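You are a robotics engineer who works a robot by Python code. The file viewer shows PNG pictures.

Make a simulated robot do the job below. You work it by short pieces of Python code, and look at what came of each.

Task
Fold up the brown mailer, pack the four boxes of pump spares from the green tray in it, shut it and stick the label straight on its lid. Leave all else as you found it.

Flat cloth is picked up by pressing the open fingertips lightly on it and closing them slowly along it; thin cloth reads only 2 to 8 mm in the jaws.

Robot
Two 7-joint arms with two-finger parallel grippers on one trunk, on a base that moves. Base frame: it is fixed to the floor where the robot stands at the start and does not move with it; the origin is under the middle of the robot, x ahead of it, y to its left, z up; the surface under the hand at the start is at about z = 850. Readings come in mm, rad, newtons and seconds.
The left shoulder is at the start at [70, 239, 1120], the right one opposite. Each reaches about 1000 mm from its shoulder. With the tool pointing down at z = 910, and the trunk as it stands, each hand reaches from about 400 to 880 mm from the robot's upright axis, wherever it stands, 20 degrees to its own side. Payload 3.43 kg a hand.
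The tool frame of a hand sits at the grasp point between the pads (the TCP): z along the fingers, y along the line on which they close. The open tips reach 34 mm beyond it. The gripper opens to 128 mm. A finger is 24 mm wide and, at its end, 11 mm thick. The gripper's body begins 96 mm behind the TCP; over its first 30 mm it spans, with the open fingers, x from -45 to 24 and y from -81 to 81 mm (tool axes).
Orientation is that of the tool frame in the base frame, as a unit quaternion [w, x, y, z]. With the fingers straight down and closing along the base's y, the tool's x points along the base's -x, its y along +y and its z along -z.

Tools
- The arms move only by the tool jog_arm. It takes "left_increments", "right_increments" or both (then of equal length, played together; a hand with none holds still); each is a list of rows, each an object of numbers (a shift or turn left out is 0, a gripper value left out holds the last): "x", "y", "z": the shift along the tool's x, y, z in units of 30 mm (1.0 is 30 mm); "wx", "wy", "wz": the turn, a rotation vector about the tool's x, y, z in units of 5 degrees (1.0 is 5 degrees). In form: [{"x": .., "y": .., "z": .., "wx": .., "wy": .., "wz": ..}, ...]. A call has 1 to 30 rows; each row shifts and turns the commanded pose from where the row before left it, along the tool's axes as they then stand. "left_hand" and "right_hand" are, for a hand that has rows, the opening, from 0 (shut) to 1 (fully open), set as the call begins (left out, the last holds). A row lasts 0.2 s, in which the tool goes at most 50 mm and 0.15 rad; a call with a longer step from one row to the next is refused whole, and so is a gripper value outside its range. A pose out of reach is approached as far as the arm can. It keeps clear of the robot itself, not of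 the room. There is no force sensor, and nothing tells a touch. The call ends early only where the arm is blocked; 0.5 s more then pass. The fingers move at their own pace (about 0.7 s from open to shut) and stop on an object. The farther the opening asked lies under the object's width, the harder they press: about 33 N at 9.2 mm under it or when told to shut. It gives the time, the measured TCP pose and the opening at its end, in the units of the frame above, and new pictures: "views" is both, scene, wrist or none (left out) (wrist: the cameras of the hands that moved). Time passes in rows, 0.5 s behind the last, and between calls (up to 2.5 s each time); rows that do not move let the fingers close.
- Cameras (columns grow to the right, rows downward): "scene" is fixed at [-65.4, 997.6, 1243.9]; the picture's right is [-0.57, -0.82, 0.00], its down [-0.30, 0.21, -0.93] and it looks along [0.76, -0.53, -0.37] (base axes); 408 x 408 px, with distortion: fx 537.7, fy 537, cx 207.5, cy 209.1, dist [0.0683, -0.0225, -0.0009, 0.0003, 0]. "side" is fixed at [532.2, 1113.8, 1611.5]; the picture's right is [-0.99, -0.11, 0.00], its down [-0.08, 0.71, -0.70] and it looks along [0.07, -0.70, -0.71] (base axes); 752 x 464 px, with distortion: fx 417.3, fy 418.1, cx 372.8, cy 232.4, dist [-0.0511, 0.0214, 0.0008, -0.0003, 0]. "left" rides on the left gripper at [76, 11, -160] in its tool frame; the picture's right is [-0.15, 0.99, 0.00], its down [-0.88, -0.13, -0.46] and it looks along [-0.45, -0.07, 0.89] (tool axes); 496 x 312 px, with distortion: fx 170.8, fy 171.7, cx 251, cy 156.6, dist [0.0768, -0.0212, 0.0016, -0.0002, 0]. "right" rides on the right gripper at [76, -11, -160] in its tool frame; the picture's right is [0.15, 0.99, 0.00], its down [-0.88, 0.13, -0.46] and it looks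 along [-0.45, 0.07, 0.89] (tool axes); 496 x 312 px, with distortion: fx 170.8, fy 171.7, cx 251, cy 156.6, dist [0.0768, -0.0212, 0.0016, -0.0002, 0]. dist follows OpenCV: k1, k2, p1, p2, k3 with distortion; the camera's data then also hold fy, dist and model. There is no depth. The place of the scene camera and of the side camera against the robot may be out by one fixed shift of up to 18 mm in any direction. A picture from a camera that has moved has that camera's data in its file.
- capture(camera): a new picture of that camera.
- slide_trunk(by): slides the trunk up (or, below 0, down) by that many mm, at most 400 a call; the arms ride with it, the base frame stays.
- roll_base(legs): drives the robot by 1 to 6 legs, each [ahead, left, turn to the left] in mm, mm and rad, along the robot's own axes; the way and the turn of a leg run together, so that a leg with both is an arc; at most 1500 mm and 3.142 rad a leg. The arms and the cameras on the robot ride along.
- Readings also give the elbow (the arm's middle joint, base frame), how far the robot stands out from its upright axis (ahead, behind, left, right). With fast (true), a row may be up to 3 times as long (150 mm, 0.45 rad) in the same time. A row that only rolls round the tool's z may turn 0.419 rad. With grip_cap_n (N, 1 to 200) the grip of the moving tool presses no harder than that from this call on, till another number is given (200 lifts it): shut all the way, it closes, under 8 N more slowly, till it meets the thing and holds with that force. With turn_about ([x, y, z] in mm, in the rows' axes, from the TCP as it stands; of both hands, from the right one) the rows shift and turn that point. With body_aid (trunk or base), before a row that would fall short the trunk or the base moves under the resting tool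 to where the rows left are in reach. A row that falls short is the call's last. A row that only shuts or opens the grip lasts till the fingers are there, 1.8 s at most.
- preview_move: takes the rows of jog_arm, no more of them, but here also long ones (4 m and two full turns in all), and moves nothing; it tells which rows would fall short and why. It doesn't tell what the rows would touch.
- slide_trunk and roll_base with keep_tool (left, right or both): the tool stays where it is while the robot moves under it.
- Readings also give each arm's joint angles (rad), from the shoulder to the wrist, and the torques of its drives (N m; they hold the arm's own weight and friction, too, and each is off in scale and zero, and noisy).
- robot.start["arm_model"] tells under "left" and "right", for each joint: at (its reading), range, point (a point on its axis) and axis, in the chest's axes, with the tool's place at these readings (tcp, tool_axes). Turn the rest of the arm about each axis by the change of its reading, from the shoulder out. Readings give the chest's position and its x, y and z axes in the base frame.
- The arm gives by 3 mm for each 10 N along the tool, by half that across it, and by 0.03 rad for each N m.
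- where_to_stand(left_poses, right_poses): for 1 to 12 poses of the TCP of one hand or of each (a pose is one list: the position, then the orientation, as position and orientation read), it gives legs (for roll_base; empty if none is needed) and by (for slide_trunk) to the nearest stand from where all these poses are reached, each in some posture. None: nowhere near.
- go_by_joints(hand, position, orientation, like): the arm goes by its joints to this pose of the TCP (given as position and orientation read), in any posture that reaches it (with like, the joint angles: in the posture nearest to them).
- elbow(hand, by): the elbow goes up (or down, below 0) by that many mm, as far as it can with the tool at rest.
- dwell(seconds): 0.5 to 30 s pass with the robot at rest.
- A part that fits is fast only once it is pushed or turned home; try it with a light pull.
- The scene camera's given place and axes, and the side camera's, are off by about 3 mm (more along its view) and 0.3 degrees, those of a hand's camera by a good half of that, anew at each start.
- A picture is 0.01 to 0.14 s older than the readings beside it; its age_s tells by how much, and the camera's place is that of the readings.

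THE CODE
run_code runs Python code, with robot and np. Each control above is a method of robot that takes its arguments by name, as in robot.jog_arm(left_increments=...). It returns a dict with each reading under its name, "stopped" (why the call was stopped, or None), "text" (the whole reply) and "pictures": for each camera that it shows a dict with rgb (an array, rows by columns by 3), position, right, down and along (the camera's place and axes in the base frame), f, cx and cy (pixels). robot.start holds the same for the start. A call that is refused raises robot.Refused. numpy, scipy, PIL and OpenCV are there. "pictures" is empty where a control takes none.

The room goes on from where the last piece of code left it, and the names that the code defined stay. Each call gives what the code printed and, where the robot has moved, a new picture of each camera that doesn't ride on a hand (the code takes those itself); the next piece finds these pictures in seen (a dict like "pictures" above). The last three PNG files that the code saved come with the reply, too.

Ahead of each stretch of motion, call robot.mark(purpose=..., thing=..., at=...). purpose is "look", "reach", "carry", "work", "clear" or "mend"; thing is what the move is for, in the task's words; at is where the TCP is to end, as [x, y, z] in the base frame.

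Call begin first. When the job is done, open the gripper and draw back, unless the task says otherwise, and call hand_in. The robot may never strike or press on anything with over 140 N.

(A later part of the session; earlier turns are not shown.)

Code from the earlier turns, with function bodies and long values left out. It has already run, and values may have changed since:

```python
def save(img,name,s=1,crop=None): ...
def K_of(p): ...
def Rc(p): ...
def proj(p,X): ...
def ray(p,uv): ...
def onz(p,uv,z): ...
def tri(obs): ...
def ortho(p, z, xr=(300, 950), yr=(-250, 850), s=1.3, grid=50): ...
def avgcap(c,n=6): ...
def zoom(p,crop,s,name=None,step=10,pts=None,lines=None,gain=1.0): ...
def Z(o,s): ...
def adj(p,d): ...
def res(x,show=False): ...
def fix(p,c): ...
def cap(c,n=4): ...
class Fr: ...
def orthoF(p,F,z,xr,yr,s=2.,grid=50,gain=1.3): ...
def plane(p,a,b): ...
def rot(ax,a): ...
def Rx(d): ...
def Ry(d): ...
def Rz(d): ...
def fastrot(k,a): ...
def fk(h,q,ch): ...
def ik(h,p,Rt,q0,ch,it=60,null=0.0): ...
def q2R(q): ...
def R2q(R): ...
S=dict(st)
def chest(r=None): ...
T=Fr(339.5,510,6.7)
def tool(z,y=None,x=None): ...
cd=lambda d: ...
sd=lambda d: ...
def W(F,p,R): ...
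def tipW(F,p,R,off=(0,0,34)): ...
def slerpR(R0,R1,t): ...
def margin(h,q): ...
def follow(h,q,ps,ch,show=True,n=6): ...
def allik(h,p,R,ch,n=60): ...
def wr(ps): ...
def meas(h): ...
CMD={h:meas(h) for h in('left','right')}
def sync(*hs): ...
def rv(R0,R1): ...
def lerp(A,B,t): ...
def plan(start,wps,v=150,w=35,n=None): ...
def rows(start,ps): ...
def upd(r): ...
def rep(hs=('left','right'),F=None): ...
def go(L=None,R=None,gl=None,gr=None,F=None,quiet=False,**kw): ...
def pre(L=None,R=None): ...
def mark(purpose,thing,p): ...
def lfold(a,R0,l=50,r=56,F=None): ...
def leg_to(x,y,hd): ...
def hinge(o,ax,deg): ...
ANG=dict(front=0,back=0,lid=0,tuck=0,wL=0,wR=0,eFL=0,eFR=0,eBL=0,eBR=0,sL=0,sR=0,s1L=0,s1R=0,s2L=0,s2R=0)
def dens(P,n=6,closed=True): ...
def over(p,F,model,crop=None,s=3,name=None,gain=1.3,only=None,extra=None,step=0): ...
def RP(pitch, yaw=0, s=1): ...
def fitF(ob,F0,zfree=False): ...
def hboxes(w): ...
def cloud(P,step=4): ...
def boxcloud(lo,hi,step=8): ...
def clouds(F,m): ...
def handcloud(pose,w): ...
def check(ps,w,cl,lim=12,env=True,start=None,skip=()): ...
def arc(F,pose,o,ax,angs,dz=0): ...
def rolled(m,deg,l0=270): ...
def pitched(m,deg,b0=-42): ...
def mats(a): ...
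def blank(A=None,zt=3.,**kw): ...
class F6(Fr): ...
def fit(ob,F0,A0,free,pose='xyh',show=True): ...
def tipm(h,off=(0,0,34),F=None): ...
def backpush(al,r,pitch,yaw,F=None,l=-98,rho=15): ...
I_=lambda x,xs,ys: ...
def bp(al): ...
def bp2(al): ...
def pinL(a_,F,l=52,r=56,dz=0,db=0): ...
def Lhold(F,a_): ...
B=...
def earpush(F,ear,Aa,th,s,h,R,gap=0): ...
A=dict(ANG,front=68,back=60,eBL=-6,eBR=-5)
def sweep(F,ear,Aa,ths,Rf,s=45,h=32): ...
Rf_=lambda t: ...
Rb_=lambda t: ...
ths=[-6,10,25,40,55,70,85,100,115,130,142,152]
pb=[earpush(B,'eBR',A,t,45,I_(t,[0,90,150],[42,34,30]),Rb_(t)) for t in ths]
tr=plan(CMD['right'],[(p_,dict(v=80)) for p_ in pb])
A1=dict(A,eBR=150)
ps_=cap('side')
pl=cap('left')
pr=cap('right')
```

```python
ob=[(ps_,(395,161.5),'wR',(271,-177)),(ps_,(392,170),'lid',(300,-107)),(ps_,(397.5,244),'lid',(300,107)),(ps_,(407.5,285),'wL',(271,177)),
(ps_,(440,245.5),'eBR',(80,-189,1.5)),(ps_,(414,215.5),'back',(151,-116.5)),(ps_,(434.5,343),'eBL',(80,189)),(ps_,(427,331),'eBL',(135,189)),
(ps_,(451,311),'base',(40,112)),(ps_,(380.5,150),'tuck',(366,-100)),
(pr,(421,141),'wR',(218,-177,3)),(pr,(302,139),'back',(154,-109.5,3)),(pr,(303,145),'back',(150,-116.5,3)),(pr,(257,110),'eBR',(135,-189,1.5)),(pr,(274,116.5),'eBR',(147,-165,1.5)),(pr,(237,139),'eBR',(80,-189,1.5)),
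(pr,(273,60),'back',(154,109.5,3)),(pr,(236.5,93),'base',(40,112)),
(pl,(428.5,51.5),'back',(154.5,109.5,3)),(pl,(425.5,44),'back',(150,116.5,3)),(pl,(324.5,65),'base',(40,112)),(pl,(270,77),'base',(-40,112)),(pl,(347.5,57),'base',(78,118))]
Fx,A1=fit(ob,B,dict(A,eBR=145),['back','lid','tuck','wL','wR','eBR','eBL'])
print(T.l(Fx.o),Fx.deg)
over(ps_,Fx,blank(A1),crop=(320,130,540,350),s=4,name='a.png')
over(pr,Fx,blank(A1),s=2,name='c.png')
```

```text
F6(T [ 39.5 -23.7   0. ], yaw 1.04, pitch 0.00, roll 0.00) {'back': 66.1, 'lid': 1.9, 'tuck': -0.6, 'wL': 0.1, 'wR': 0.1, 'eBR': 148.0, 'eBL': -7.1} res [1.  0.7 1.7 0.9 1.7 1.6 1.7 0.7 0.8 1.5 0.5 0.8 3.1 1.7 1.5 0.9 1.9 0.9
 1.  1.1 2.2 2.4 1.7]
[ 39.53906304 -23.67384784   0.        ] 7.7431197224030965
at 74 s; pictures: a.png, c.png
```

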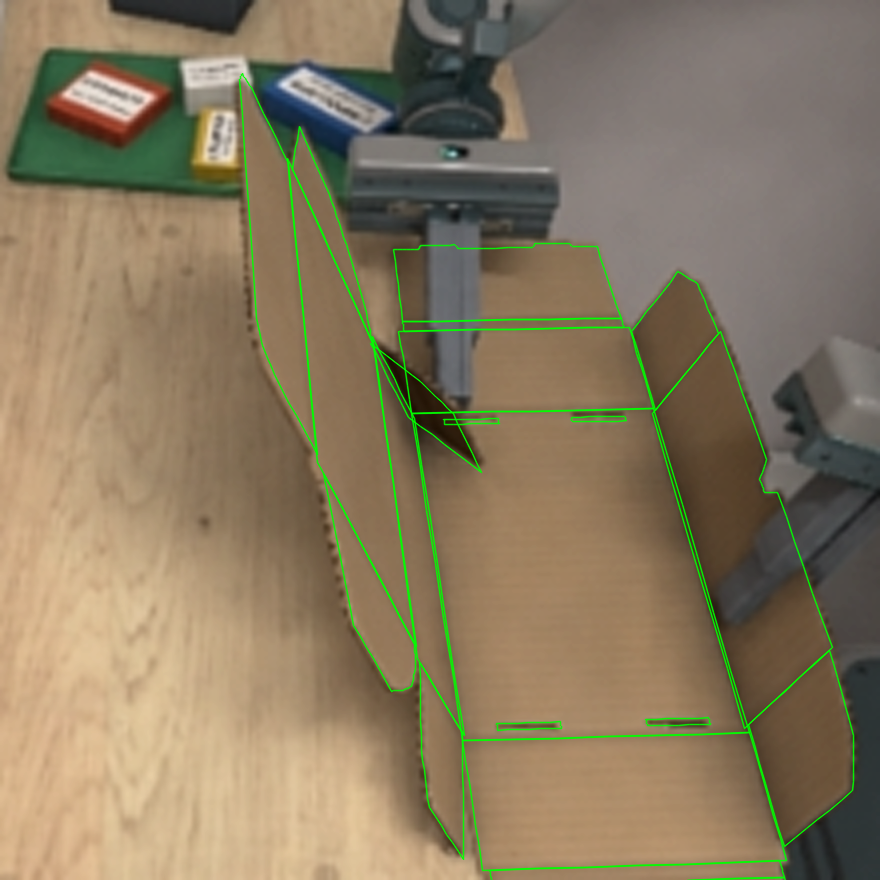

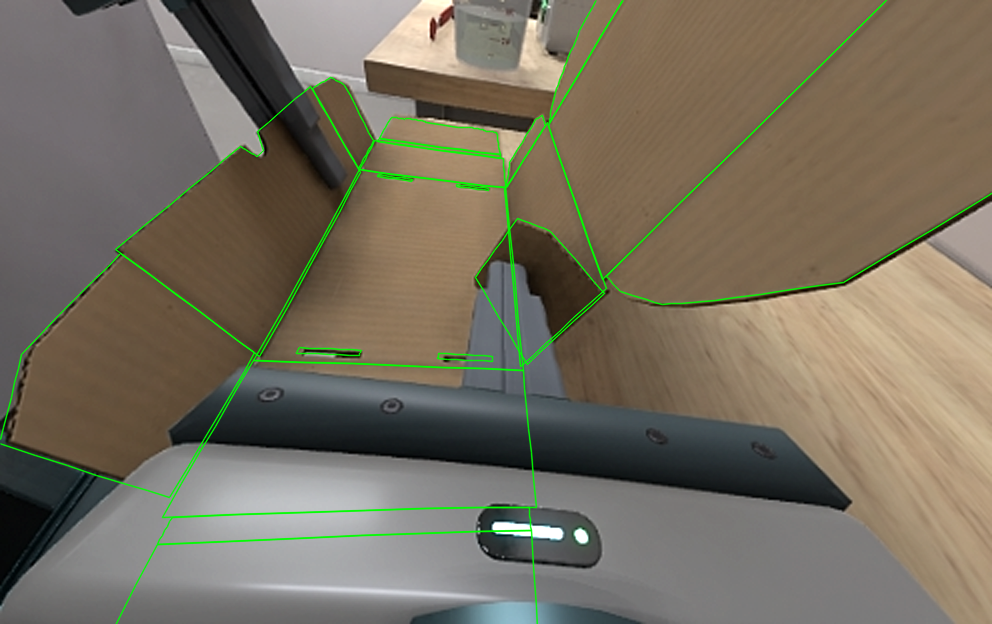

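```python
B=Fr(Fx.o[0],Fx.o[1],Fx.deg-0.4) if False else B
A=dict(A,back=64,lid=1,eBR=148)
Rb2=lambda t:RP(19,I_(t,[148,170],[-4,-7]))
pb=[earpush(Fx,'eBR',A,t,45,30,Rb2(t)) for t in(160,171)]
for t,p_ in zip((160,171),pb):
    print(t,B.l(p_[0]+p_[1]@[0,0,34]).round(1),end=' ')
    cl=clouds(Fx,blank(A,eBR=t)); cl['Lhand']=handcloud(CMD['left'],3)
    check([p_],0,cl,lim=8)
Rf_=lambda t:RP(19,I_(t,[0,60,150,170],[-12,-4,4,7]))
ths=[-12,10,25,40,55,70,85,100,115,130,145,160,171]
pf=[earpush(B,'eFR',A,t,45,I_(t,[0,90,150],[38,34,32]),Rf_(t)) for t in ths]
for t,p_ in zip(ths,pf):
    print(t,B.l(p_[0]+p_[1]@[0,0,34]).round(1),end=' ')
    cl=clouds(B,blank(A,eBR=76,eFR=max(t,0))); cl['Lhand']=handcloud(CMD['left'],3)
    check([p_],0,cl,lim=8)
way=[(tipW(B,(48,-135,52),RP(19,-4)),dict(v=140,r=20)),(tipW(B,(-55,-222,44),RP(19,-6)),dict(v=220,r=40)),(tipW(B,(-124,-212,34),RP(19,-12)),dict(v=200,r=30)),(tipW(B,(-120,-158,30),RP(19,-12)),dict(v=150))]
tr=plan(pb[-1],way)
cl=clouds(B,blank(A,eBR=76)); check(tr[2:],0,cl,lim=14)
_=follow('right',np.array(S['right_joint angles']),pb+[w_[0] for w_ in way]+pf[::3],chest())
```

```text
160 [ 66.5 -76.3  40.7] close: {'tip+/eBR': (3.2, 0)}
171 [ 72.  -71.8  38. ] close: {'tip+/back': (5.9, 0), 'tip+/eBR': (3.5, 0)}
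-12 [-113.8 -157.2   27.4] close: {}
10 [ -98.4 -163.7   33.2] close: {'tip+/eFR': (3.5, 0)}
25 [ -86.1 -164.    37.4] close: {'tip+/eFR': (3.3, 0)}
40 [ -73.6 -160.3   41.8] close: {'tip+/eFR': (3.2, 0)}
55 [ -62.2 -152.5   45.6] close: {'tip+/eFR': (3.5, 0)}
70 [ -53.4 -140.9   48.5] close: {'tip+/eFR': (3.8, 0), 'tip-/eFR': (6.2, 0)}
85 [ -48.3 -126.7   49.8] close: {'tip+/eFR': (3.3, 0), 'tip-/eFR': (3.9, 0)}
100 [ -47.  -115.    49.7] close: {'tip+/eFR': (5.2, 0), 'tip-/eFR': (3.1, 0)}
115 [ -48.2 -104.2   48.7] close: {'tip+/eFR': (7.3, 0), 'tip-/eFR': (3.2, 0)}
130 [-52.  -93.8  46.6] close: {'tip-/eFR': (3.2, 0)}
145 [-56.6 -85.7  44.2] close: {'tip-/eFR': (3.6, 0)}
160 [-62.9 -78.7  41.5] close: {'tip-/eFR': (3.4, 0)}
171 [-68.7 -74.3  39.2] close: {'tip-/front': (6.1, 0), 'tip-/eFR': (3.9, 0)}
close: {'tip+/eBR': (13.3, 0.5), 'tip-/eBR': (12.9, 0.5), 'fin+/eFR': (13.8, 7)}
  right 0.0 0.92 [ 0.7   0.52 -1.12  1.34 -0.97  0.74 -1.53] elbow [-173. -553.  221.]
  right 0.0 0.9 [ 0.69  0.5  -1.12  1.33 -0.98  0.72 -1.52] elbow [-174. -549.  218.]
  right 0.0 0.93 [ 0.65  0.63 -1.07  1.42 -0.94  0.8  -1.55] elbow [-200. -598.  231.]
  right 0.0 0.82 [ 0.41  0.89 -0.98  1.7  -0.87  0.73 -1.65] elbow [-301. -684.  251.]
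  right 0.0 0.6 [ 0.21  0.97 -0.97  1.91 -0.92  0.48 -1.66] elbow [-359. -706.  255.]
  right 0.0 0.59 [ 0.31  0.89 -1.1   1.92 -1.07  0.37 -1.51] elbow [-329. -683.  237.]
  right 0.0 0.59 [ 0.31  0.88 -1.09  1.9  -1.07  0.39 -1.5 ] elbow [-327. -679.  233.]
  right 0.0 0.63 [ 0.42  0.83 -1.05  1.79 -1.02  0.58 -1.51] elbow [-293. -666.  234.]
  right 0.0 0.74 [ 0.52  0.74 -1.08  1.7  -1.04  0.68 -1.48] elbow [-251. -634.  226.]
  right 0.0 0.82 [ 0.56  0.67 -1.11  1.65 -1.07  0.73 -1.47] elbow [-232. -609.  217.]
  right 0.0 0.86 [ 0.57  0.62 -1.13  1.62 -1.08  0.79 -1.49] elbow [-223. -592.  209.]
at 74 s; pictures: none, as the robot has not moved
```

```python
mark('work','right back ear of the brown mailer',pb[-1])
go(R=plan(CMD['right'],[(p_,dict(v=60)) for p_ in pb]),F=B)
prk=cap('right',2); psk=cap('side',2)
mark('reach','right front ear of the brown mailer',way[-1][0])
go(R=plan(CMD['right'],way),F=B)
ps_=cap('side'); pl=cap('left'); pr=cap('right')
A1=dict(A,eBR=76)
over(ps_,B,blank(A1),crop=(340,130,560,350),s=4,name='a.png')
over(prk,B,blank(A,eBR=170),s=2,name='b.png')
over(pr,B,blank(A1),s=2,name='c.png')
```

```text
t 75.3 rows 3
right tcp [  66.4 -101.9   50.8] dev [-2.3  1.9  1.7] [-0.   0.3  0.4] grip 0.0 q [ 0.7   0.52 -1.14  1.36 -0.97  0.7  -1.51] elbow [-172. -554.  221.]
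t 77.8 rows 10
right tcp [-129.4 -191.2   41.7] dev [-2.8 -1.8  0.6] [-0.  -0.1  0.1] grip 0.0 q [ 0.34  0.92 -1.16  1.94 -1.    0.34 -1.57] elbow [-324. -684.  244.]
at 78 s; pictures: scene, side, a.png, b.png, c.png
```

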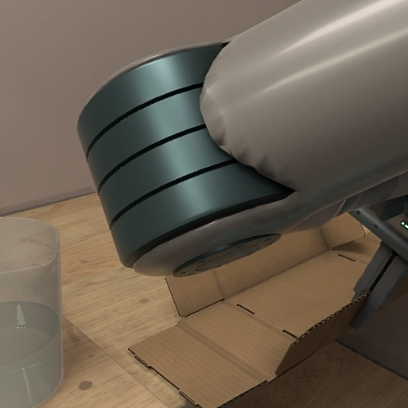

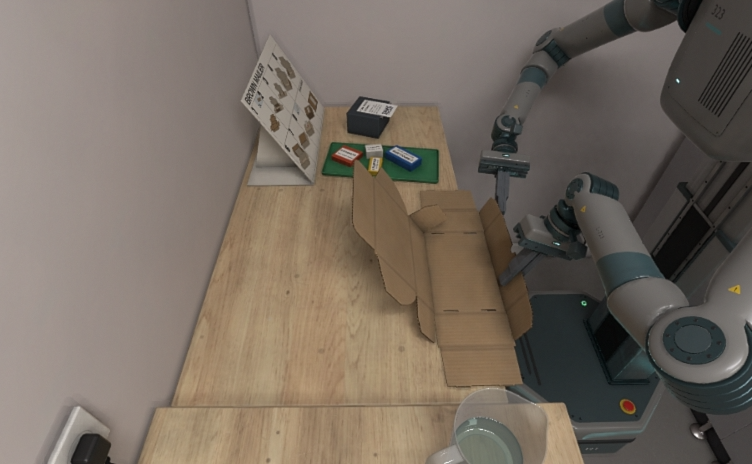

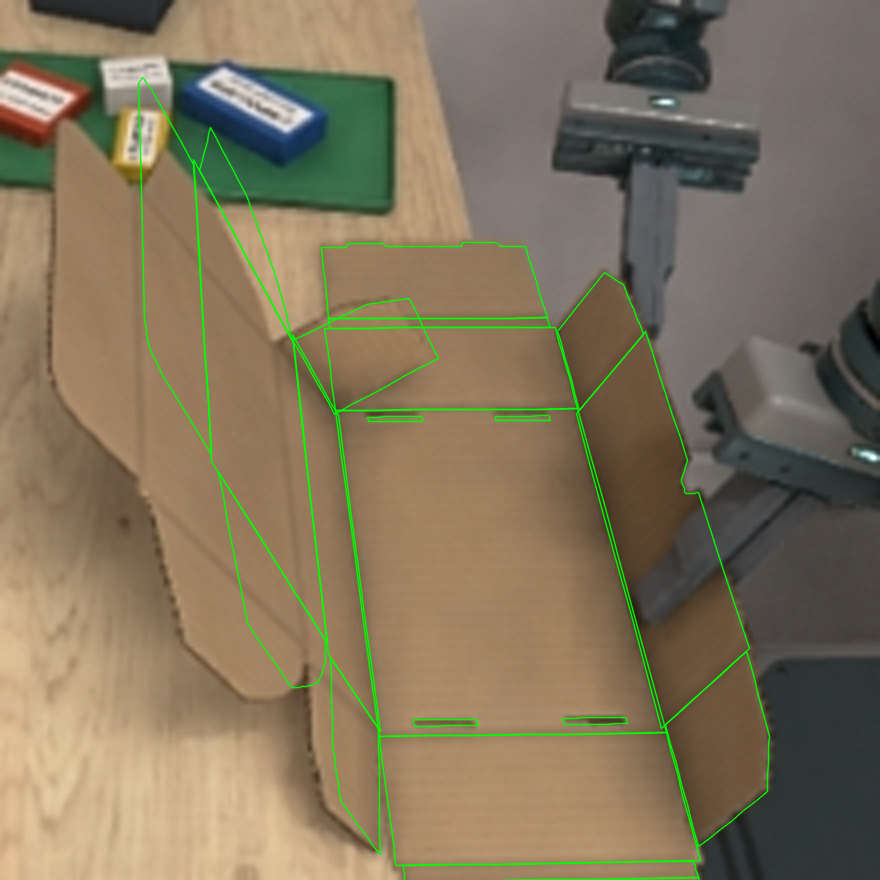

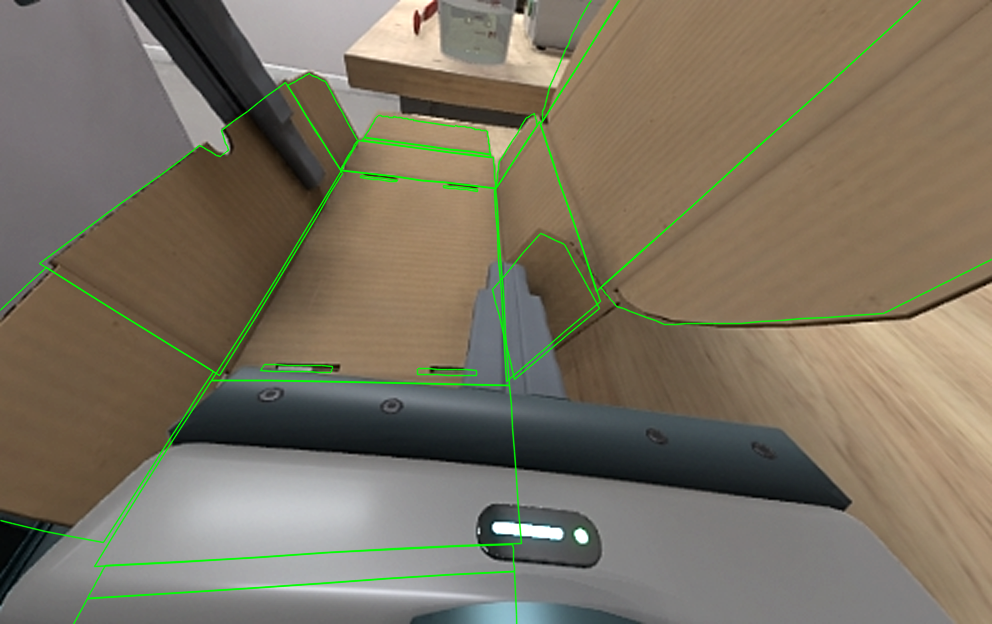

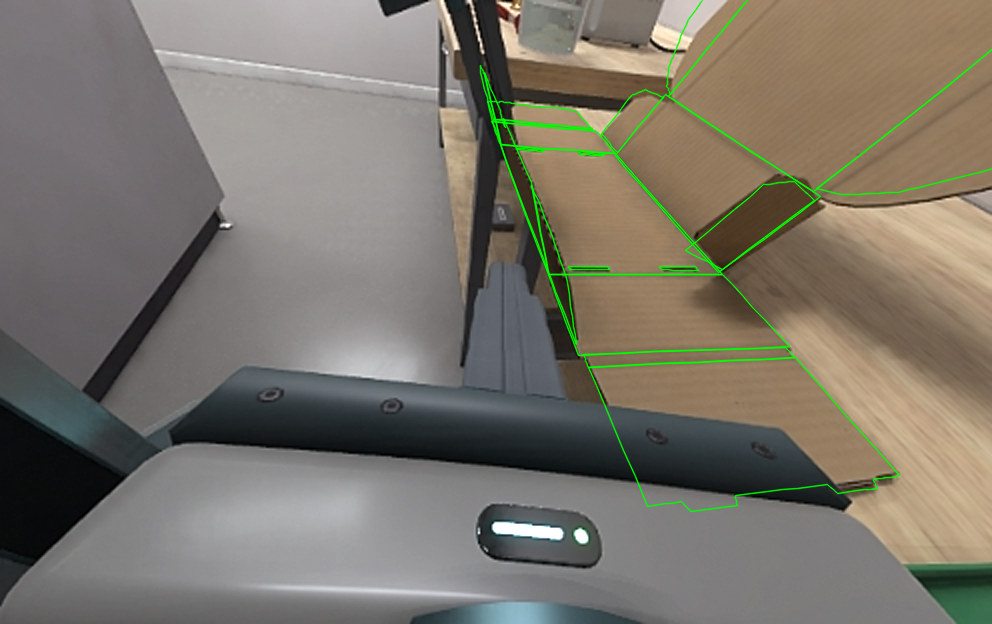

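```python
zoom(ps_,(345,150,465,350),6,'a.png',gain=1.3)
zoom(pr,(260,30,440,180),6,'b.png',gain=1.4,step=10)
```

```text
at 78 s; pictures: a.png, b.png
```

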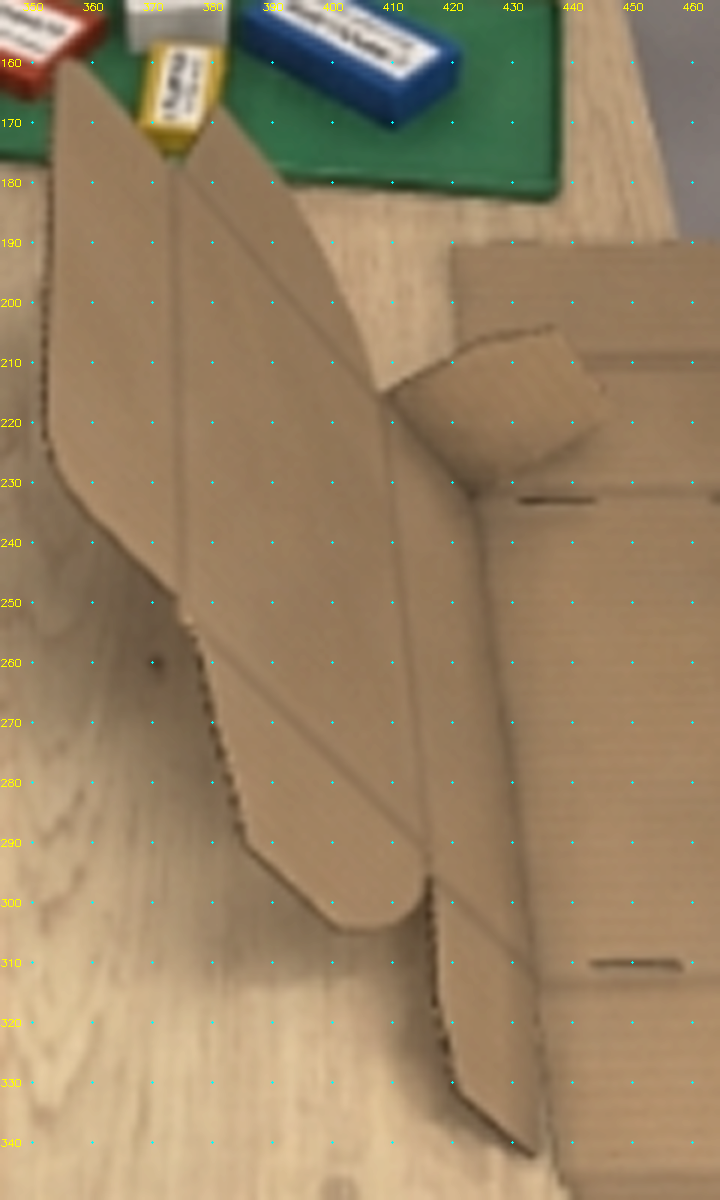

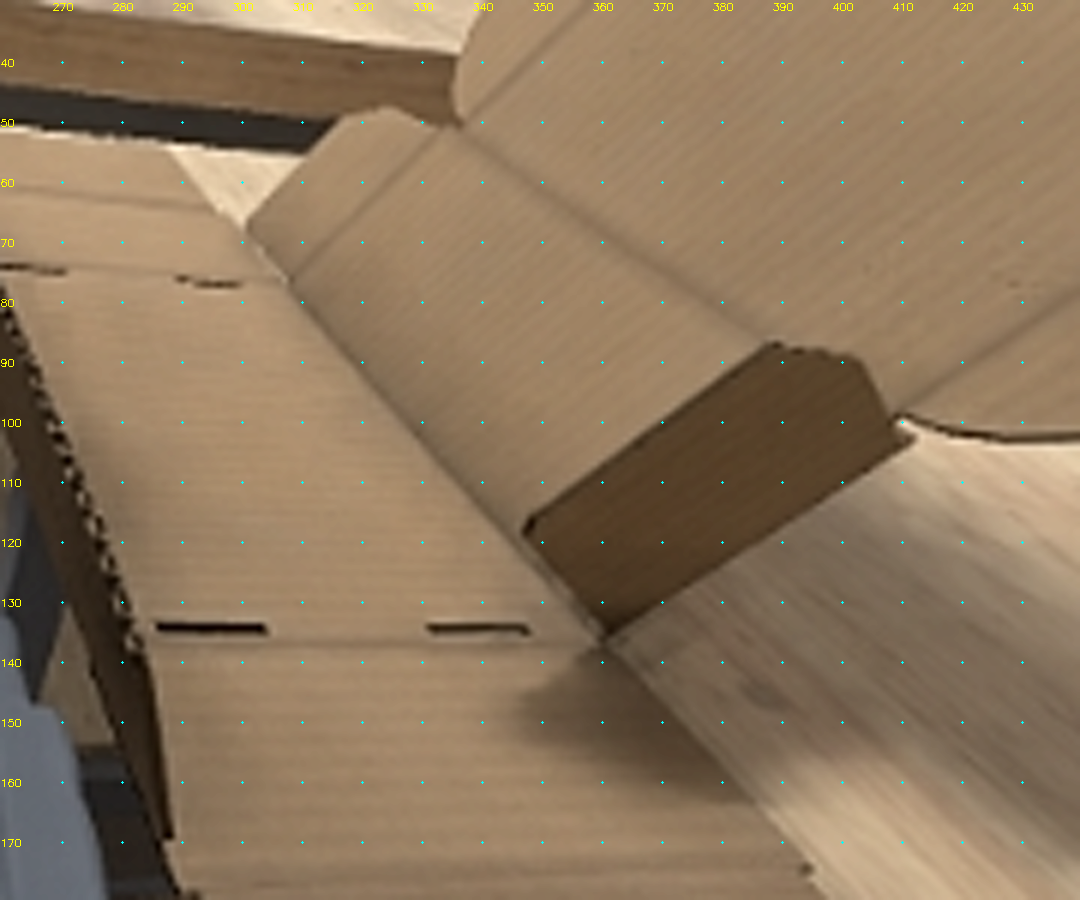

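```python
ob=[(ps_,(381,167),'wR',(271,-177)),(ps_,(373.5,177.5),'lid',(300,-107)),(ps_,(374.5,251),'lid',(300,107)),(ps_,(385.5,291),'wL',(271,177)),
(ps_,(437,204),'eBR',(135,-189)),(ps_,(425,206.5),'eBR',(147,-165)),(ps_,(408,215.5),'back',(151,-116.5)),(ps_,(434,342.5),'eBL',(80,189)),(ps_,(420.5,331.5),'eBL',(135,189)),
(ps_,(450.5,310.5),'base',(40,112)),(ps_,(437.5,233),'base',(40,-112)),
(pr,(409,98.5),'back',(155,-109.5,3)),(pr,(412,102.5),'back',(150,-116.5,0)),(pr,(388.5,86.5),'eBR',(135,-189,1.5)),(pr,(403,90),'eBR',(147,-165,1.5)),(pr,(347,118),'eBR',(80,-189,1.5)),
(pr,(336,51),'back',(154,109.5,3)),(pr,(294.5,76.5),'base',(40,112)),(pr,(339.5,134.5),'base',(40,-112)),(pr,(294.7,134.3),'base',(-40,-112)),(pr,(360.5,136.5),'base',(77,-118)),
(pr,(283,139),'eFR',(-135,-189,1.5)),(pr,(287.5,169.5),'eFR',(-80,-189,1.5))]
Fx,A1=fit(ob[:-2],B,dict(A,eBR=76,back=55),['back','lid','eBR','eBL'])
print(T.l(Fx.o),Fx.deg)
over(ps_,Fx,blank(A1),crop=(340,130,560,350),s=4,name='a.png')
over(pr,Fx,blank(A1),s=2,name='c.png')
```

```text
F6(T [ 39.6 -25.6   0. ], yaw 0.18, pitch 0.00, roll 0.00) {'back': 56.4, 'lid': -1.2, 'eBR': 81.6, 'eBL': -6.6} res [1.  0.1 0.7 0.4 0.7 1.5 0.7 0.9 0.2 0.5 1.4 1.4 2.2 1.  1.5 0.3 0.8 0.9
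 0.4 0.2 0.5]
[ 39.55981144 -25.62250706   0.        ] 6.8758843545123485
at 78 s; pictures: a.png, c.png
```

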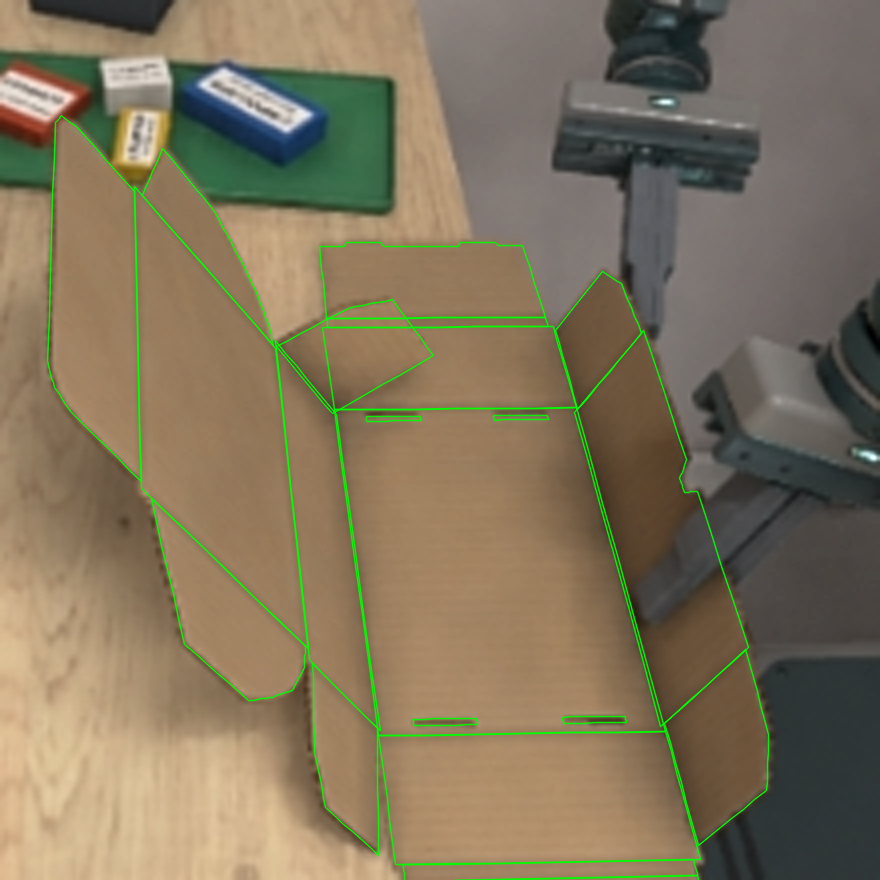

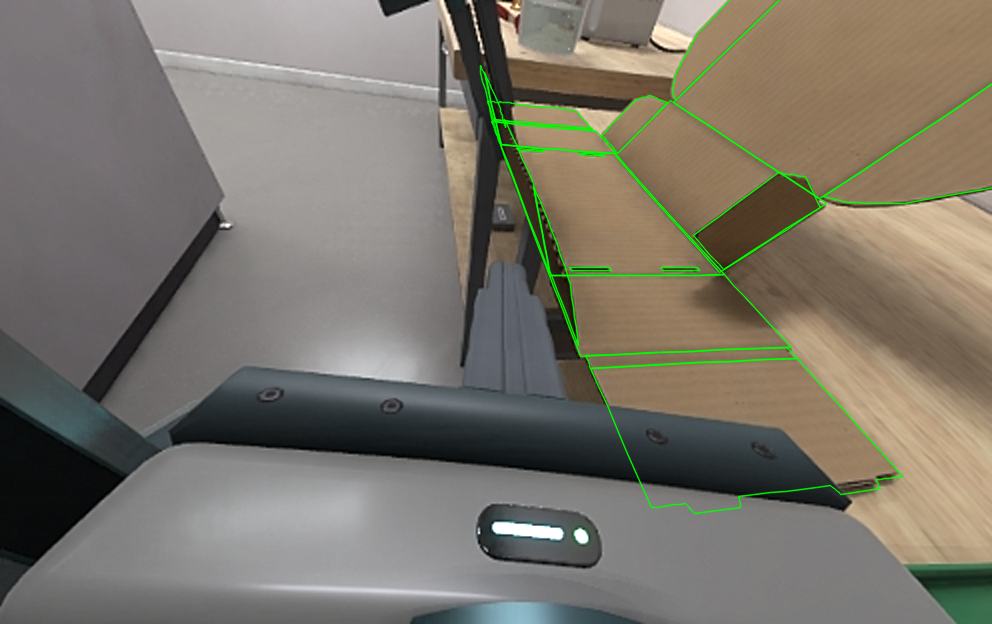

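```python
B=Fr(Fx.o[0],Fx.o[1],Fx.deg); A=dict(A,back=56.4,lid=-1,eBR=82,eBL=-6.5)
pf=[earpush(B,'eFR',A,t,45,I_(t,[0,90,150],[38,34,32]),Rf_(t)) for t in [10,25,40,55,70,85,100,115,130,145,160,173]]
def sidepush(F,n,ph,r,b,R,gap=0):
    sg=1 if n=='L' else -1
    M=mats(dict(ANG,**{'s'+n:ph}))['s'+n]
    c=(M@[b,sg*(120+r),0,1])[:3]; m_=-M[:3,2]
    sup=max(-m_@(R@[x,y,0]) for x in(-12,12) for y in(-11,11))
    return tipW(F,c+m_*(sup+gap),R)
Rs=lambda t:RP(I_(t,[0,60,120],[6,12,28]),I_(t,[0,40,120],[-38,-34,-10]))
phs=[-8,10,25,40,55,70,85,100,112,120]
psd=[sidepush(B,'R',t,I_(t,[0,90,120],[55,55,55]),I_(t,[0,40,120],[-57,-55,-35]),Rs(t)) for t in phs]
for t,p_ in zip(phs,psd):
    print(t,B.l(p_[0]+p_[1]@[0,0,34]).round(1),end=' ')
    cl=clouds(B,blank(A,eFR=max(82,t+10),eBR=max(82,t+10),sR=max(t,0))); cl['Lhand']=handcloud(CMD['left'],3)
    check([p_],0,cl,lim=10)
way=[(tipW(B,(-55,-150,48),RP(19,2)),dict(v=140,r=25)),(tipW(B,(-104,-200,25),RP(12,-26)),dict(v=170,w=55,r=25)),(tipW(B,(-104,-203,-20),Rs(0)),dict(v=140,w=55,r=15)),(psd[0],dict(v=110))]
tr=plan(pf[-1],way)
cl=clouds(B,blank(A,eFR=82)); check(tr[2:],0,cl,lim=14)
_=follow('right',np.array(S['right_joint angles']),pf[::3]+[pf[-1]]+[w_[0] for w_ in way]+psd[1::2],chest())
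```

```text
-8 [ -57.  -172.5  -20.1] close: {'tip+/table': (8.9, 0), 'tip+/sR': (8.0, 0), 'fin+/sR': (9.7, 0), 'tip-/sR': (7.9, 0), 'fin-/sR': (9.7, 0), 'tip+/s1R': (7.3, 0), 'fin+/s1R': (7.4, 0), 'tip-/s1R': (8.2, 0), 'fin-/s1R': (9.7, 0), 'tip+/s2R': (7.2, 0), 'fin+/s2R': (6.1, 0)}
10 [ -56.5 -176.7   -3.3] close: {'tip+/table': (7.3, 0), 'tip+/sR': (4.2, 0), 'tip-/sR': (3.2, 0), 'tip+/s1R': (4.6, 0), 'fin+/s1R': (6.9, 0), 'tip-/s1R': (4.3, 0), 'fin-/s1R': (7.4, 0), 'tip+/s2R': (5.0, 0), 'fin+/s2R': (5.5, 0), 'tip-/s2R': (5.7, 0), 'fin-/s2R': (7.2, 0)}
25 [ -55.7 -176.4   10.6] close: {'tip+/table': (7.6, 0), 'tip+/sR': (6.0, 0), 'tip-/sR': (3.2, 0), 'tip+/s1R': (9.7, 0), 'tip-/s1R': (9.0, 0)}
40 [ -55.  -172.2   24.9] close: {'tip+/sR': (7.2, 0), 'tip-/sR': (3.4, 0)}
55 [ -51.2 -163.3   38.3] close: {'tip+/sR': (7.6, 0), 'tip-/sR': (3.1, 0)}
70 [ -47.5 -150.5   48.9] close: {'tip+/sR': (7.6, 0), 'tip-/sR': (3.1, 0)}
85 [ -43.7 -134.7   55.4] close: {'tip+/sR': (7.4, 0), 'tip-/sR': (3.4, 0)}
100 [ -40.  -117.3   56.9] close: {'tip+/sR': (6.4, 0), 'tip-/sR': (3.2, 0), 'tip-/s1R': (8.8, 0)}
112 [ -37.  -103.5   54.1] close: {'tip+/sR': (5.3, 0), 'tip-/sR': (3.4, 0), 'tip-/s1R': (8.3, 0)}
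120 [-35.  -95.7  51. ] close: {'tip+/sR': (4.7, 0), 'tip-/sR': (3.3, 0), 'tip-/s1R': (8.6, 0)}
close: {'tip+/sR': (8.0, 8), 'tip+/s1R': (7.3, 8), 'tip+/s2R': (7.2, 8), 'tip-/sR': (7.9, 8), 'tip-/s1R': (8.2, 8), 'fin+/s2R': (6.1, 8), 'fin+/s1R': (7.4, 8), 'tip-/s2R': (10.2, 8), 'tip+/table': (8.9, 8), 'fin+/sR': (9.7, 8), 'fin-/sR': (9.7, 8), 'fin-/s1R': (9.7, 8), 'fin-/s2R': (10.2, 8)}
  right 0.0 0.58 [ 0.38  0.89 -1.12  1.86 -0.98  0.43 -1.56] elbow [-310. -681.  242.]
  right 0.0 0.67 [ 0.5   0.81 -1.12  1.75 -0.96  0.61 -1.54] elbow [-270. -659.  240.]
  right 0.0 0.78 [ 0.58  0.72 -1.15  1.67 -1.    0.68 -1.5 ] elbow [-236. -628.  231.]
  right 0.0 0.85 [ 0.6   0.66 -1.17  1.64 -1.03  0.72 -1.5 ] elbow [-221. -606.  222.]
  right 0.0 0.88 [ 0.6   0.63 -1.18  1.62 -1.04  0.77 -1.52] elbow [-217. -595.  216.]
  right 0.0 0.87 [ 0.54  0.76 -1.08  1.65 -0.96  0.79 -1.57] elbow [-250. -642.  234.]
  right 0.0 0.63 [-0.03  0.83 -0.74  1.89 -0.82  0.35 -1.84] elbow [-419. -669.  203.]
  right 0.0 0.65 [-0.28  0.54 -0.44  1.74 -0.8   0.47 -2.08] elbow [-508. -576.  142.]
  right 0.0 0.78 [-0.15  0.49 -0.5   1.68 -0.88  0.42 -1.98] elbow [-464. -556.  125.]
  right 0.0 0.77 [-0.14  0.55 -0.53  1.74 -0.93  0.38 -1.89] elbow [-456. -577.  135.]
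  right 0.0 0.66 [-0.02  0.69 -0.71  1.85 -1.    0.24 -1.69] elbow [-415. -624.  166.]
  right 0.0 0.62 [ 0.31  0.82 -1.04  1.89 -1.09  0.19 -1.42] elbow [-324. -662.  217.]
  right 0.0 0.61 [ 0.8   0.83 -1.56  1.9  -1.27  0.12 -1.04] elbow [-209. -662.  291.]
  right 0.0 0.62 [ 0.95  0.76 -1.68  1.85 -1.36  0.2  -0.89] elbow [-164. -639.  313.]
at 78 s; pictures: none, as the robot has not moved
```

```python
for name,Rs in (('flat',lambda t:RP(I_(t,[0,60,120],[3,2,6]),I_(t,[0,40,120],[-36,-30,-12]))),('flat2',lambda t:RP(I_(t,[0,60,120],[2,0,0]),I_(t,[0,40,120],[-38,-38,-38])))):
    print(name)
    psd=[sidepush(B,'R',t,55,I_(t,[0,40,120],[-58,-56,-38]),Rs(t)) for t in phs]
    for t,p_ in zip(phs,psd):
        cl=clouds(B,blank(A,eFR=max(82,t+10),eBR=max(82,t+10),sR=max(t,0))); cl['Lhand']=handcloud(CMD['left'],3)
        print(t,end=' '); check([p_],0,cl,lim=12,skip=('sR','s1R','s2R'))
    way=[(tipW(B,(-55,-150,48),RP(17,2)),dict(v=140,r=25)),(tipW(B,(-104,-200,25),RP(5,-22)),dict(v=170,w=55,r=25)),(tipW(B,(-104,-203,-20),Rs(0)),dict(v=140,w=55,r=15)),(psd[0],dict(v=110))]
    tr=plan(pf[-1],way)
    cl=clouds(B,blank(A,eFR=82)); check(tr[2:-2],0,cl,lim=14)
    _=follow('right',np.array(S['right_joint angles']),[pf[-1]]+[w_[0] for w_ in way]+psd[1::2],chest())
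```

```text
flat
-8 close: {'tip+/table': (9.8, 0)}
10 close: {'tip+/table': (8.2, 0)}
25 close: {'tip+/table': (7.6, 0)}
40 close: {}
55 close: {}
70 close: {}
85 close: {}
100 close: {'tip-/eFR': (12.0, 0)}
112 close: {}
120 close: {}
close: {'tip+/sR': (11.1, 5), 'tip+/s1R': (11.4, 5), 'tip-/sR': (13.5, 5), 'tip+/s2R': (12.8, 5)}
  right 0.0 0.61 [ 0.63  0.64 -1.22  1.62 -1.    0.74 -1.54] elbow [-211. -598.  223.]
  right 0.0 0.89 [ 0.54  0.76 -1.1   1.62 -0.89  0.8  -1.64] elbow [-250. -641.  234.]
  right 0.0 0.76 [-0.04  0.76 -0.67  1.75 -0.65  0.59 -2.04] elbow [-422. -647.  184.]
  right 0.0 0.77 [-0.26  0.54 -0.44  1.68 -0.69  0.56 -2.18] elbow [-500. -574.  139.]
  right 0.0 0.84 [-0.14  0.47 -0.48  1.62 -0.79  0.53 -2.08] elbow [-460. -549.  121.]
  right 0.0 0.85 [-0.14  0.5  -0.47  1.66 -0.83  0.53 -2.01] elbow [-457. -559.  126.]
  right 0.0 0.8 [-0.09  0.55 -0.51  1.71 -0.87  0.56 -1.91] elbow [-438. -579.  136.]
  right 0.0 0.79 [ 0.02  0.59 -0.59  1.72 -0.92  0.59 -1.79] elbow [-397. -590.  144.]
  right 0.0 0.79 [ 0.16  0.59 -0.7   1.7  -0.98  0.63 -1.68] elbow [-351. -587.  150.]
  right 0.0 0.83 [ 0.23  0.57 -0.75  1.64 -1.01  0.7  -1.64] elbow [-324. -578.  151.]
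flat2
-8 close: {'tip+/table': (9.9, 0)}
10 close: {'tip+/table': (8.7, 0)}
25 close: {'tip+/table': (8.1, 0)}
40 close: {}
55 close: {}
70 close: {}
85 close: {}
100 close: {}
112 close: {}
120 close: {}
close: {'tip+/sR': (11.0, 6), 'tip+/s1R': (11.1, 6), 'tip+/s2R': (12.4, 6), 'tip-/sR': (12.3, 6)}
  right 0.0 0.61 [ 0.63  0.64 -1.22  1.62 -1.    0.74 -1.54] elbow [-211. -598.  223.]
  right 0.0 0.89 [ 0.54  0.76 -1.1   1.62 -0.89  0.8  -1.64] elbow [-250. -641.  234.]
  right 0.0 0.76 [-0.04  0.76 -0.67  1.75 -0.65  0.59 -2.04] elbow [-422. -647.  184.]
  right 0.0 0.77 [-0.28  0.5  -0.41  1.68 -0.69  0.56 -2.21] elbow [-511. -561.  135.]
  right 0.0 0.81 [-0.17  0.44 -0.44  1.62 -0.79  0.53 -2.11] elbow [-471. -535.  116.]
  right 0.0 0.84 [-0.19  0.45 -0.42  1.67 -0.84  0.52 -2.04] elbow [-476. -540.  119.]
  right 0.0 0.76 [-0.19  0.46 -0.42  1.75 -0.89  0.48 -1.96] elbow [-477. -546.  122.]
  right 0.0 0.7 [-0.16  0.46 -0.47  1.81 -0.95  0.4  -1.88] elbow [-466. -545.  120.]
  right 0.0 0.69 [-0.12  0.44 -0.54  1.83 -1.02  0.33 -1.82] elbow [-451. -536.  115.]
  right 0.0 0.69 [-0.1   0.42 -0.56  1.81 -1.06  0.31 -1.8 ] elbow [-444. -525.  110.]
at 78 s; pictures: none, as the robot has not moved
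```

```python
Rs=lambda t:RP(I_(t,[0,60,120],[3,2,6]),I_(t,[0,40,120],[-36,-30,-12]))
psd=[sidepush(B,'R',t,55,I_(t,[0,40,120],[-57,-55,-38]),Rs(t)) for t in phs]
way=[(tipW(B,(-53,-150,48),RP(17,2)),dict(v=140,r=25)),(tipW(B,(-104,-200,27),RP(5,-22)),dict(v=170,w=55,r=22)),(tipW(B,(-104,-203,-21),Rs(0)),dict(v=140,w=55,r=15)),(psd[0],dict(v=110))]
mark('work','right front ear of the brown mailer',pf[-1])
go(R=plan(CMD['right'],[(p_,dict(v=85)) for p_ in pf]),F=B)
prk=cap('right',2)
mark('reach','right side wall of the brown mailer',way[-1][0])
go(R=plan(CMD['right'],way),F=B)
ps_=cap('side'); pl=cap('left'); pr=cap('right')
A1=dict(A,eFR=82)
over(ps_,B,blank(A1),crop=(340,130,560,350),s=4,name='a.png')
over(prk,B,blank(A,eFR=170),s=2,name='b.png')
over(pr,B,blank(A1),s=2,name='c.png')
```

```text
t 80.4 rows 11
right tcp [ -68.6 -105.4   51.1] dev [-2.6  0.1  1.3] [ 0.2  0.  -0.1] grip 0.0 q [ 0.62  0.65 -1.23  1.65 -1.    0.72 -1.54] elbow [-213. -602.  221.]
Traceback (most recent call last):
  File "code60", line 9, in <module>
    go(R=plan(CMD['right'],way),F=B)
    ~~^^^^^^^^^^^^^^^^^^^^^^^^^^^^^^
  File "code14", line 57, in go
    r=robot.jog_arm(**a); upd(r)
Refused: row 5 steps farther than a row can; nothing moved
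at 80 s; pictures: scene, side
```

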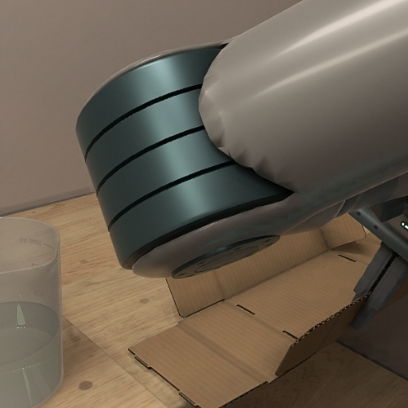

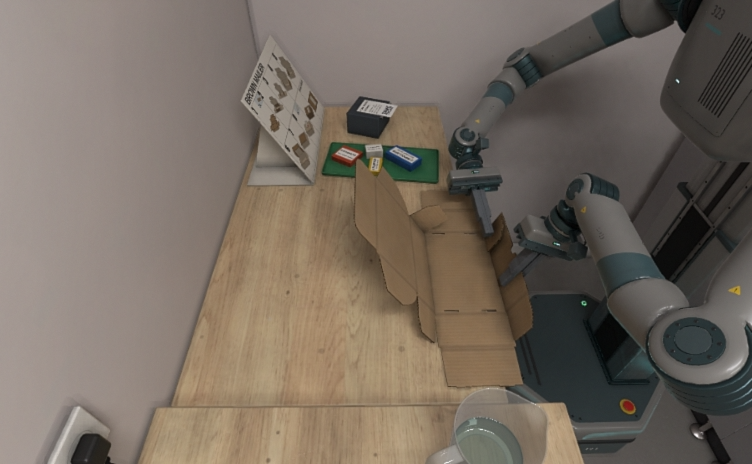

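```python
way=[(p_,dict(o_,w=40)) for p_,o_ in way]
mark('reach','right side wall of the brown mailer',way[-1][0])
go(R=plan(CMD['right'],way),F=B)
ps_=cap('side'); pl=cap('left'); pr=cap('right')
A1=dict(A,eFR=82)
over(ps_,B,blank(A1),crop=(340,130,560,350),s=4,name='a.png')
over(prk,B,blank(A,eFR=170),s=2,name='b.png')
over(pr,B,blank(A1),s=2,name='c.png')
```

```text
t 83.0 rows 11
right tcp [ -80.1 -199.1  -17.2] dev [-3.1  0.8  1.2] [ 0.1  0.1 -0.1] grip 0.0 q [-0.11  0.55 -0.59  1.64 -0.57  0.46 -2.25] elbow [-446. -572.  132.]
at 83 s; pictures: scene, side, a.png, b.png, c.png
```

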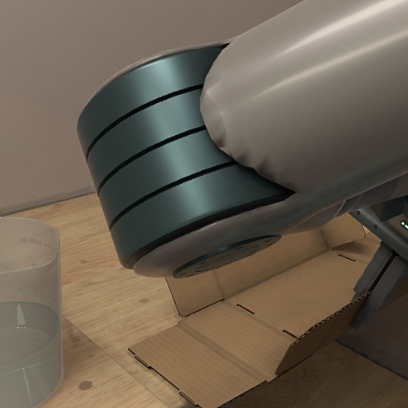

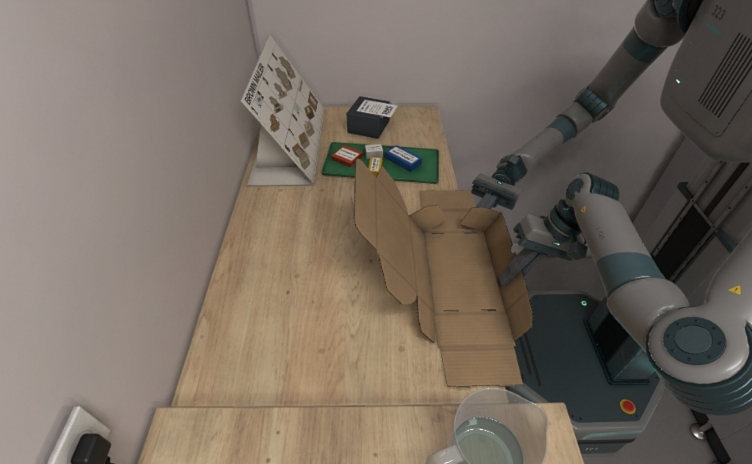

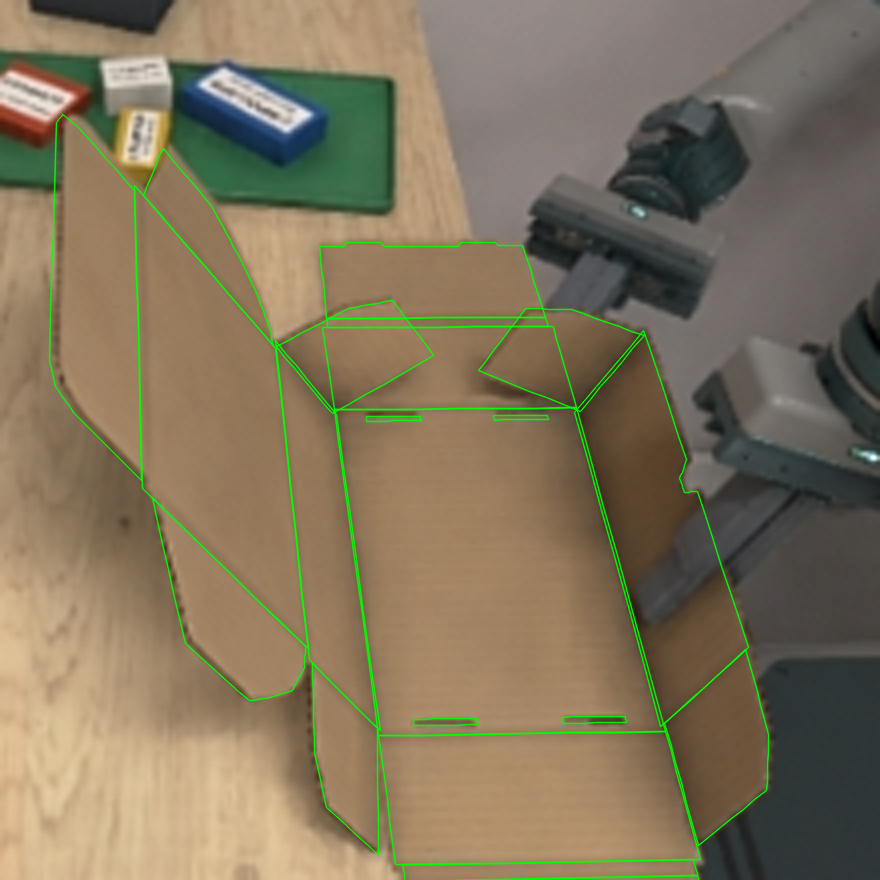

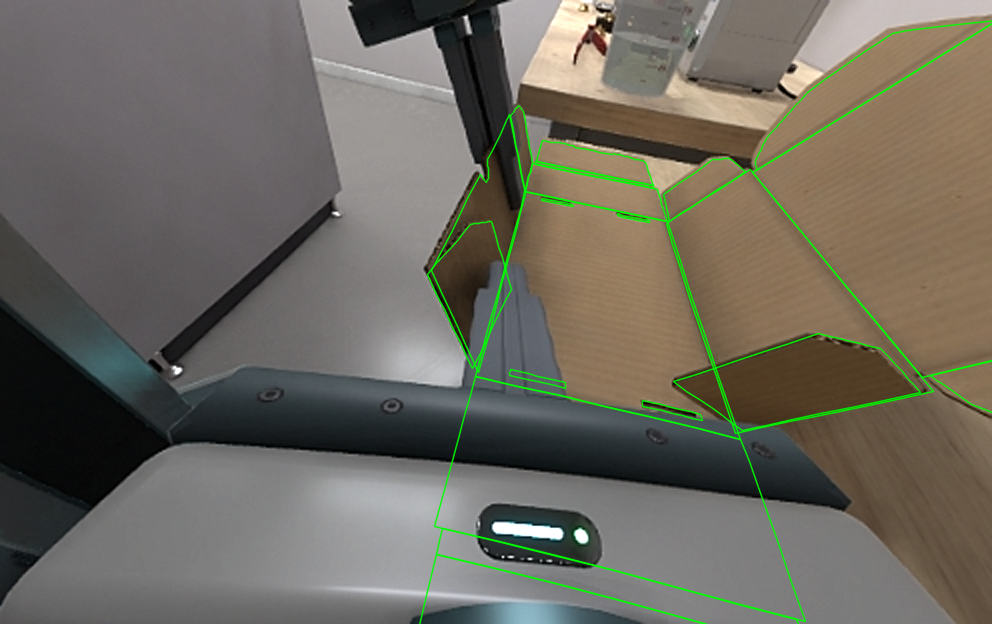

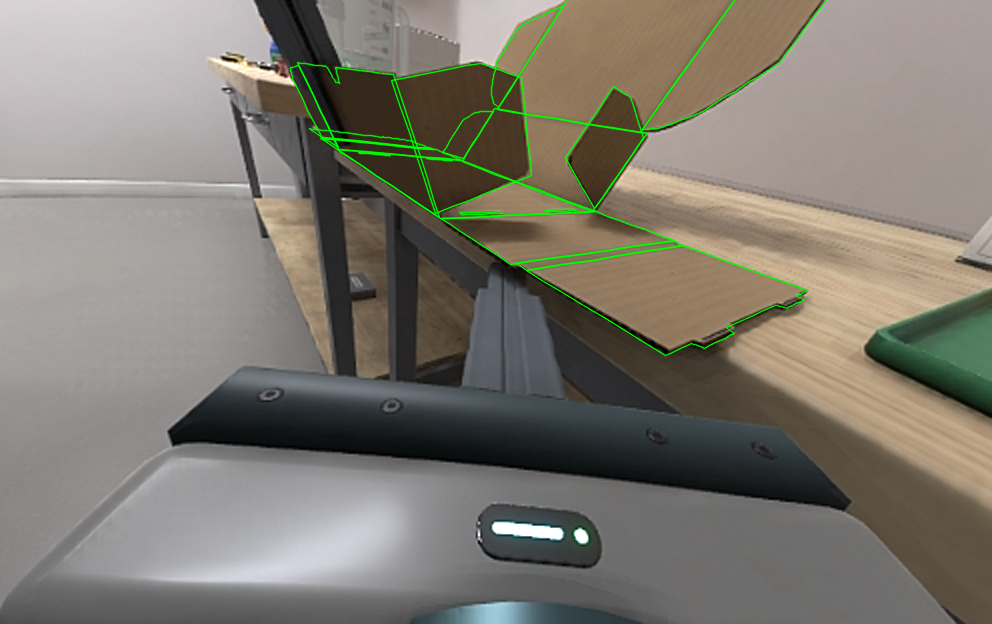

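```python
mark('work','right side wall of the brown mailer',psd[-1])
go(R=plan(CMD['right'],[(p_,dict(v=75,w=30)) for p_ in psd[1:]]),F=B); rep(('left',),B)
ps_=cap('side'); pl=cap('left'); pr=cap('right')
A1=dict(A,eFR=130,eBR=132,sR=118)
over(ps_,B,blank(A1),crop=(340,130,560,350),s=4,name='a.png')
over(pl,B,blank(A1),s=2,name='b.png')
over(pr,B,blank(A1),s=2,name='c.png')
```

```text
t 85.5 rows 10
right tcp [ -48.6 -137.2   57.1] dev [-3.5 -4.4  0.2] [-0.6  0.1 -0.2] grip 0.0 q [ 0.38  0.69 -1.03  1.68 -0.69  0.53 -1.86] elbow [-290. -616.  190.]
left tcp [-95.7  57.6  52.8] dev [1.6 4.7 1.1] [ 0.1 -0.9  1.8] grip 2.5 q [ 0.96  0.7  -1.69  2.32  0.48 -1.58  0.13] elbow [-146.  362.  309.]
at 86 s; pictures: scene, side, a.png, b.png, c.png
```

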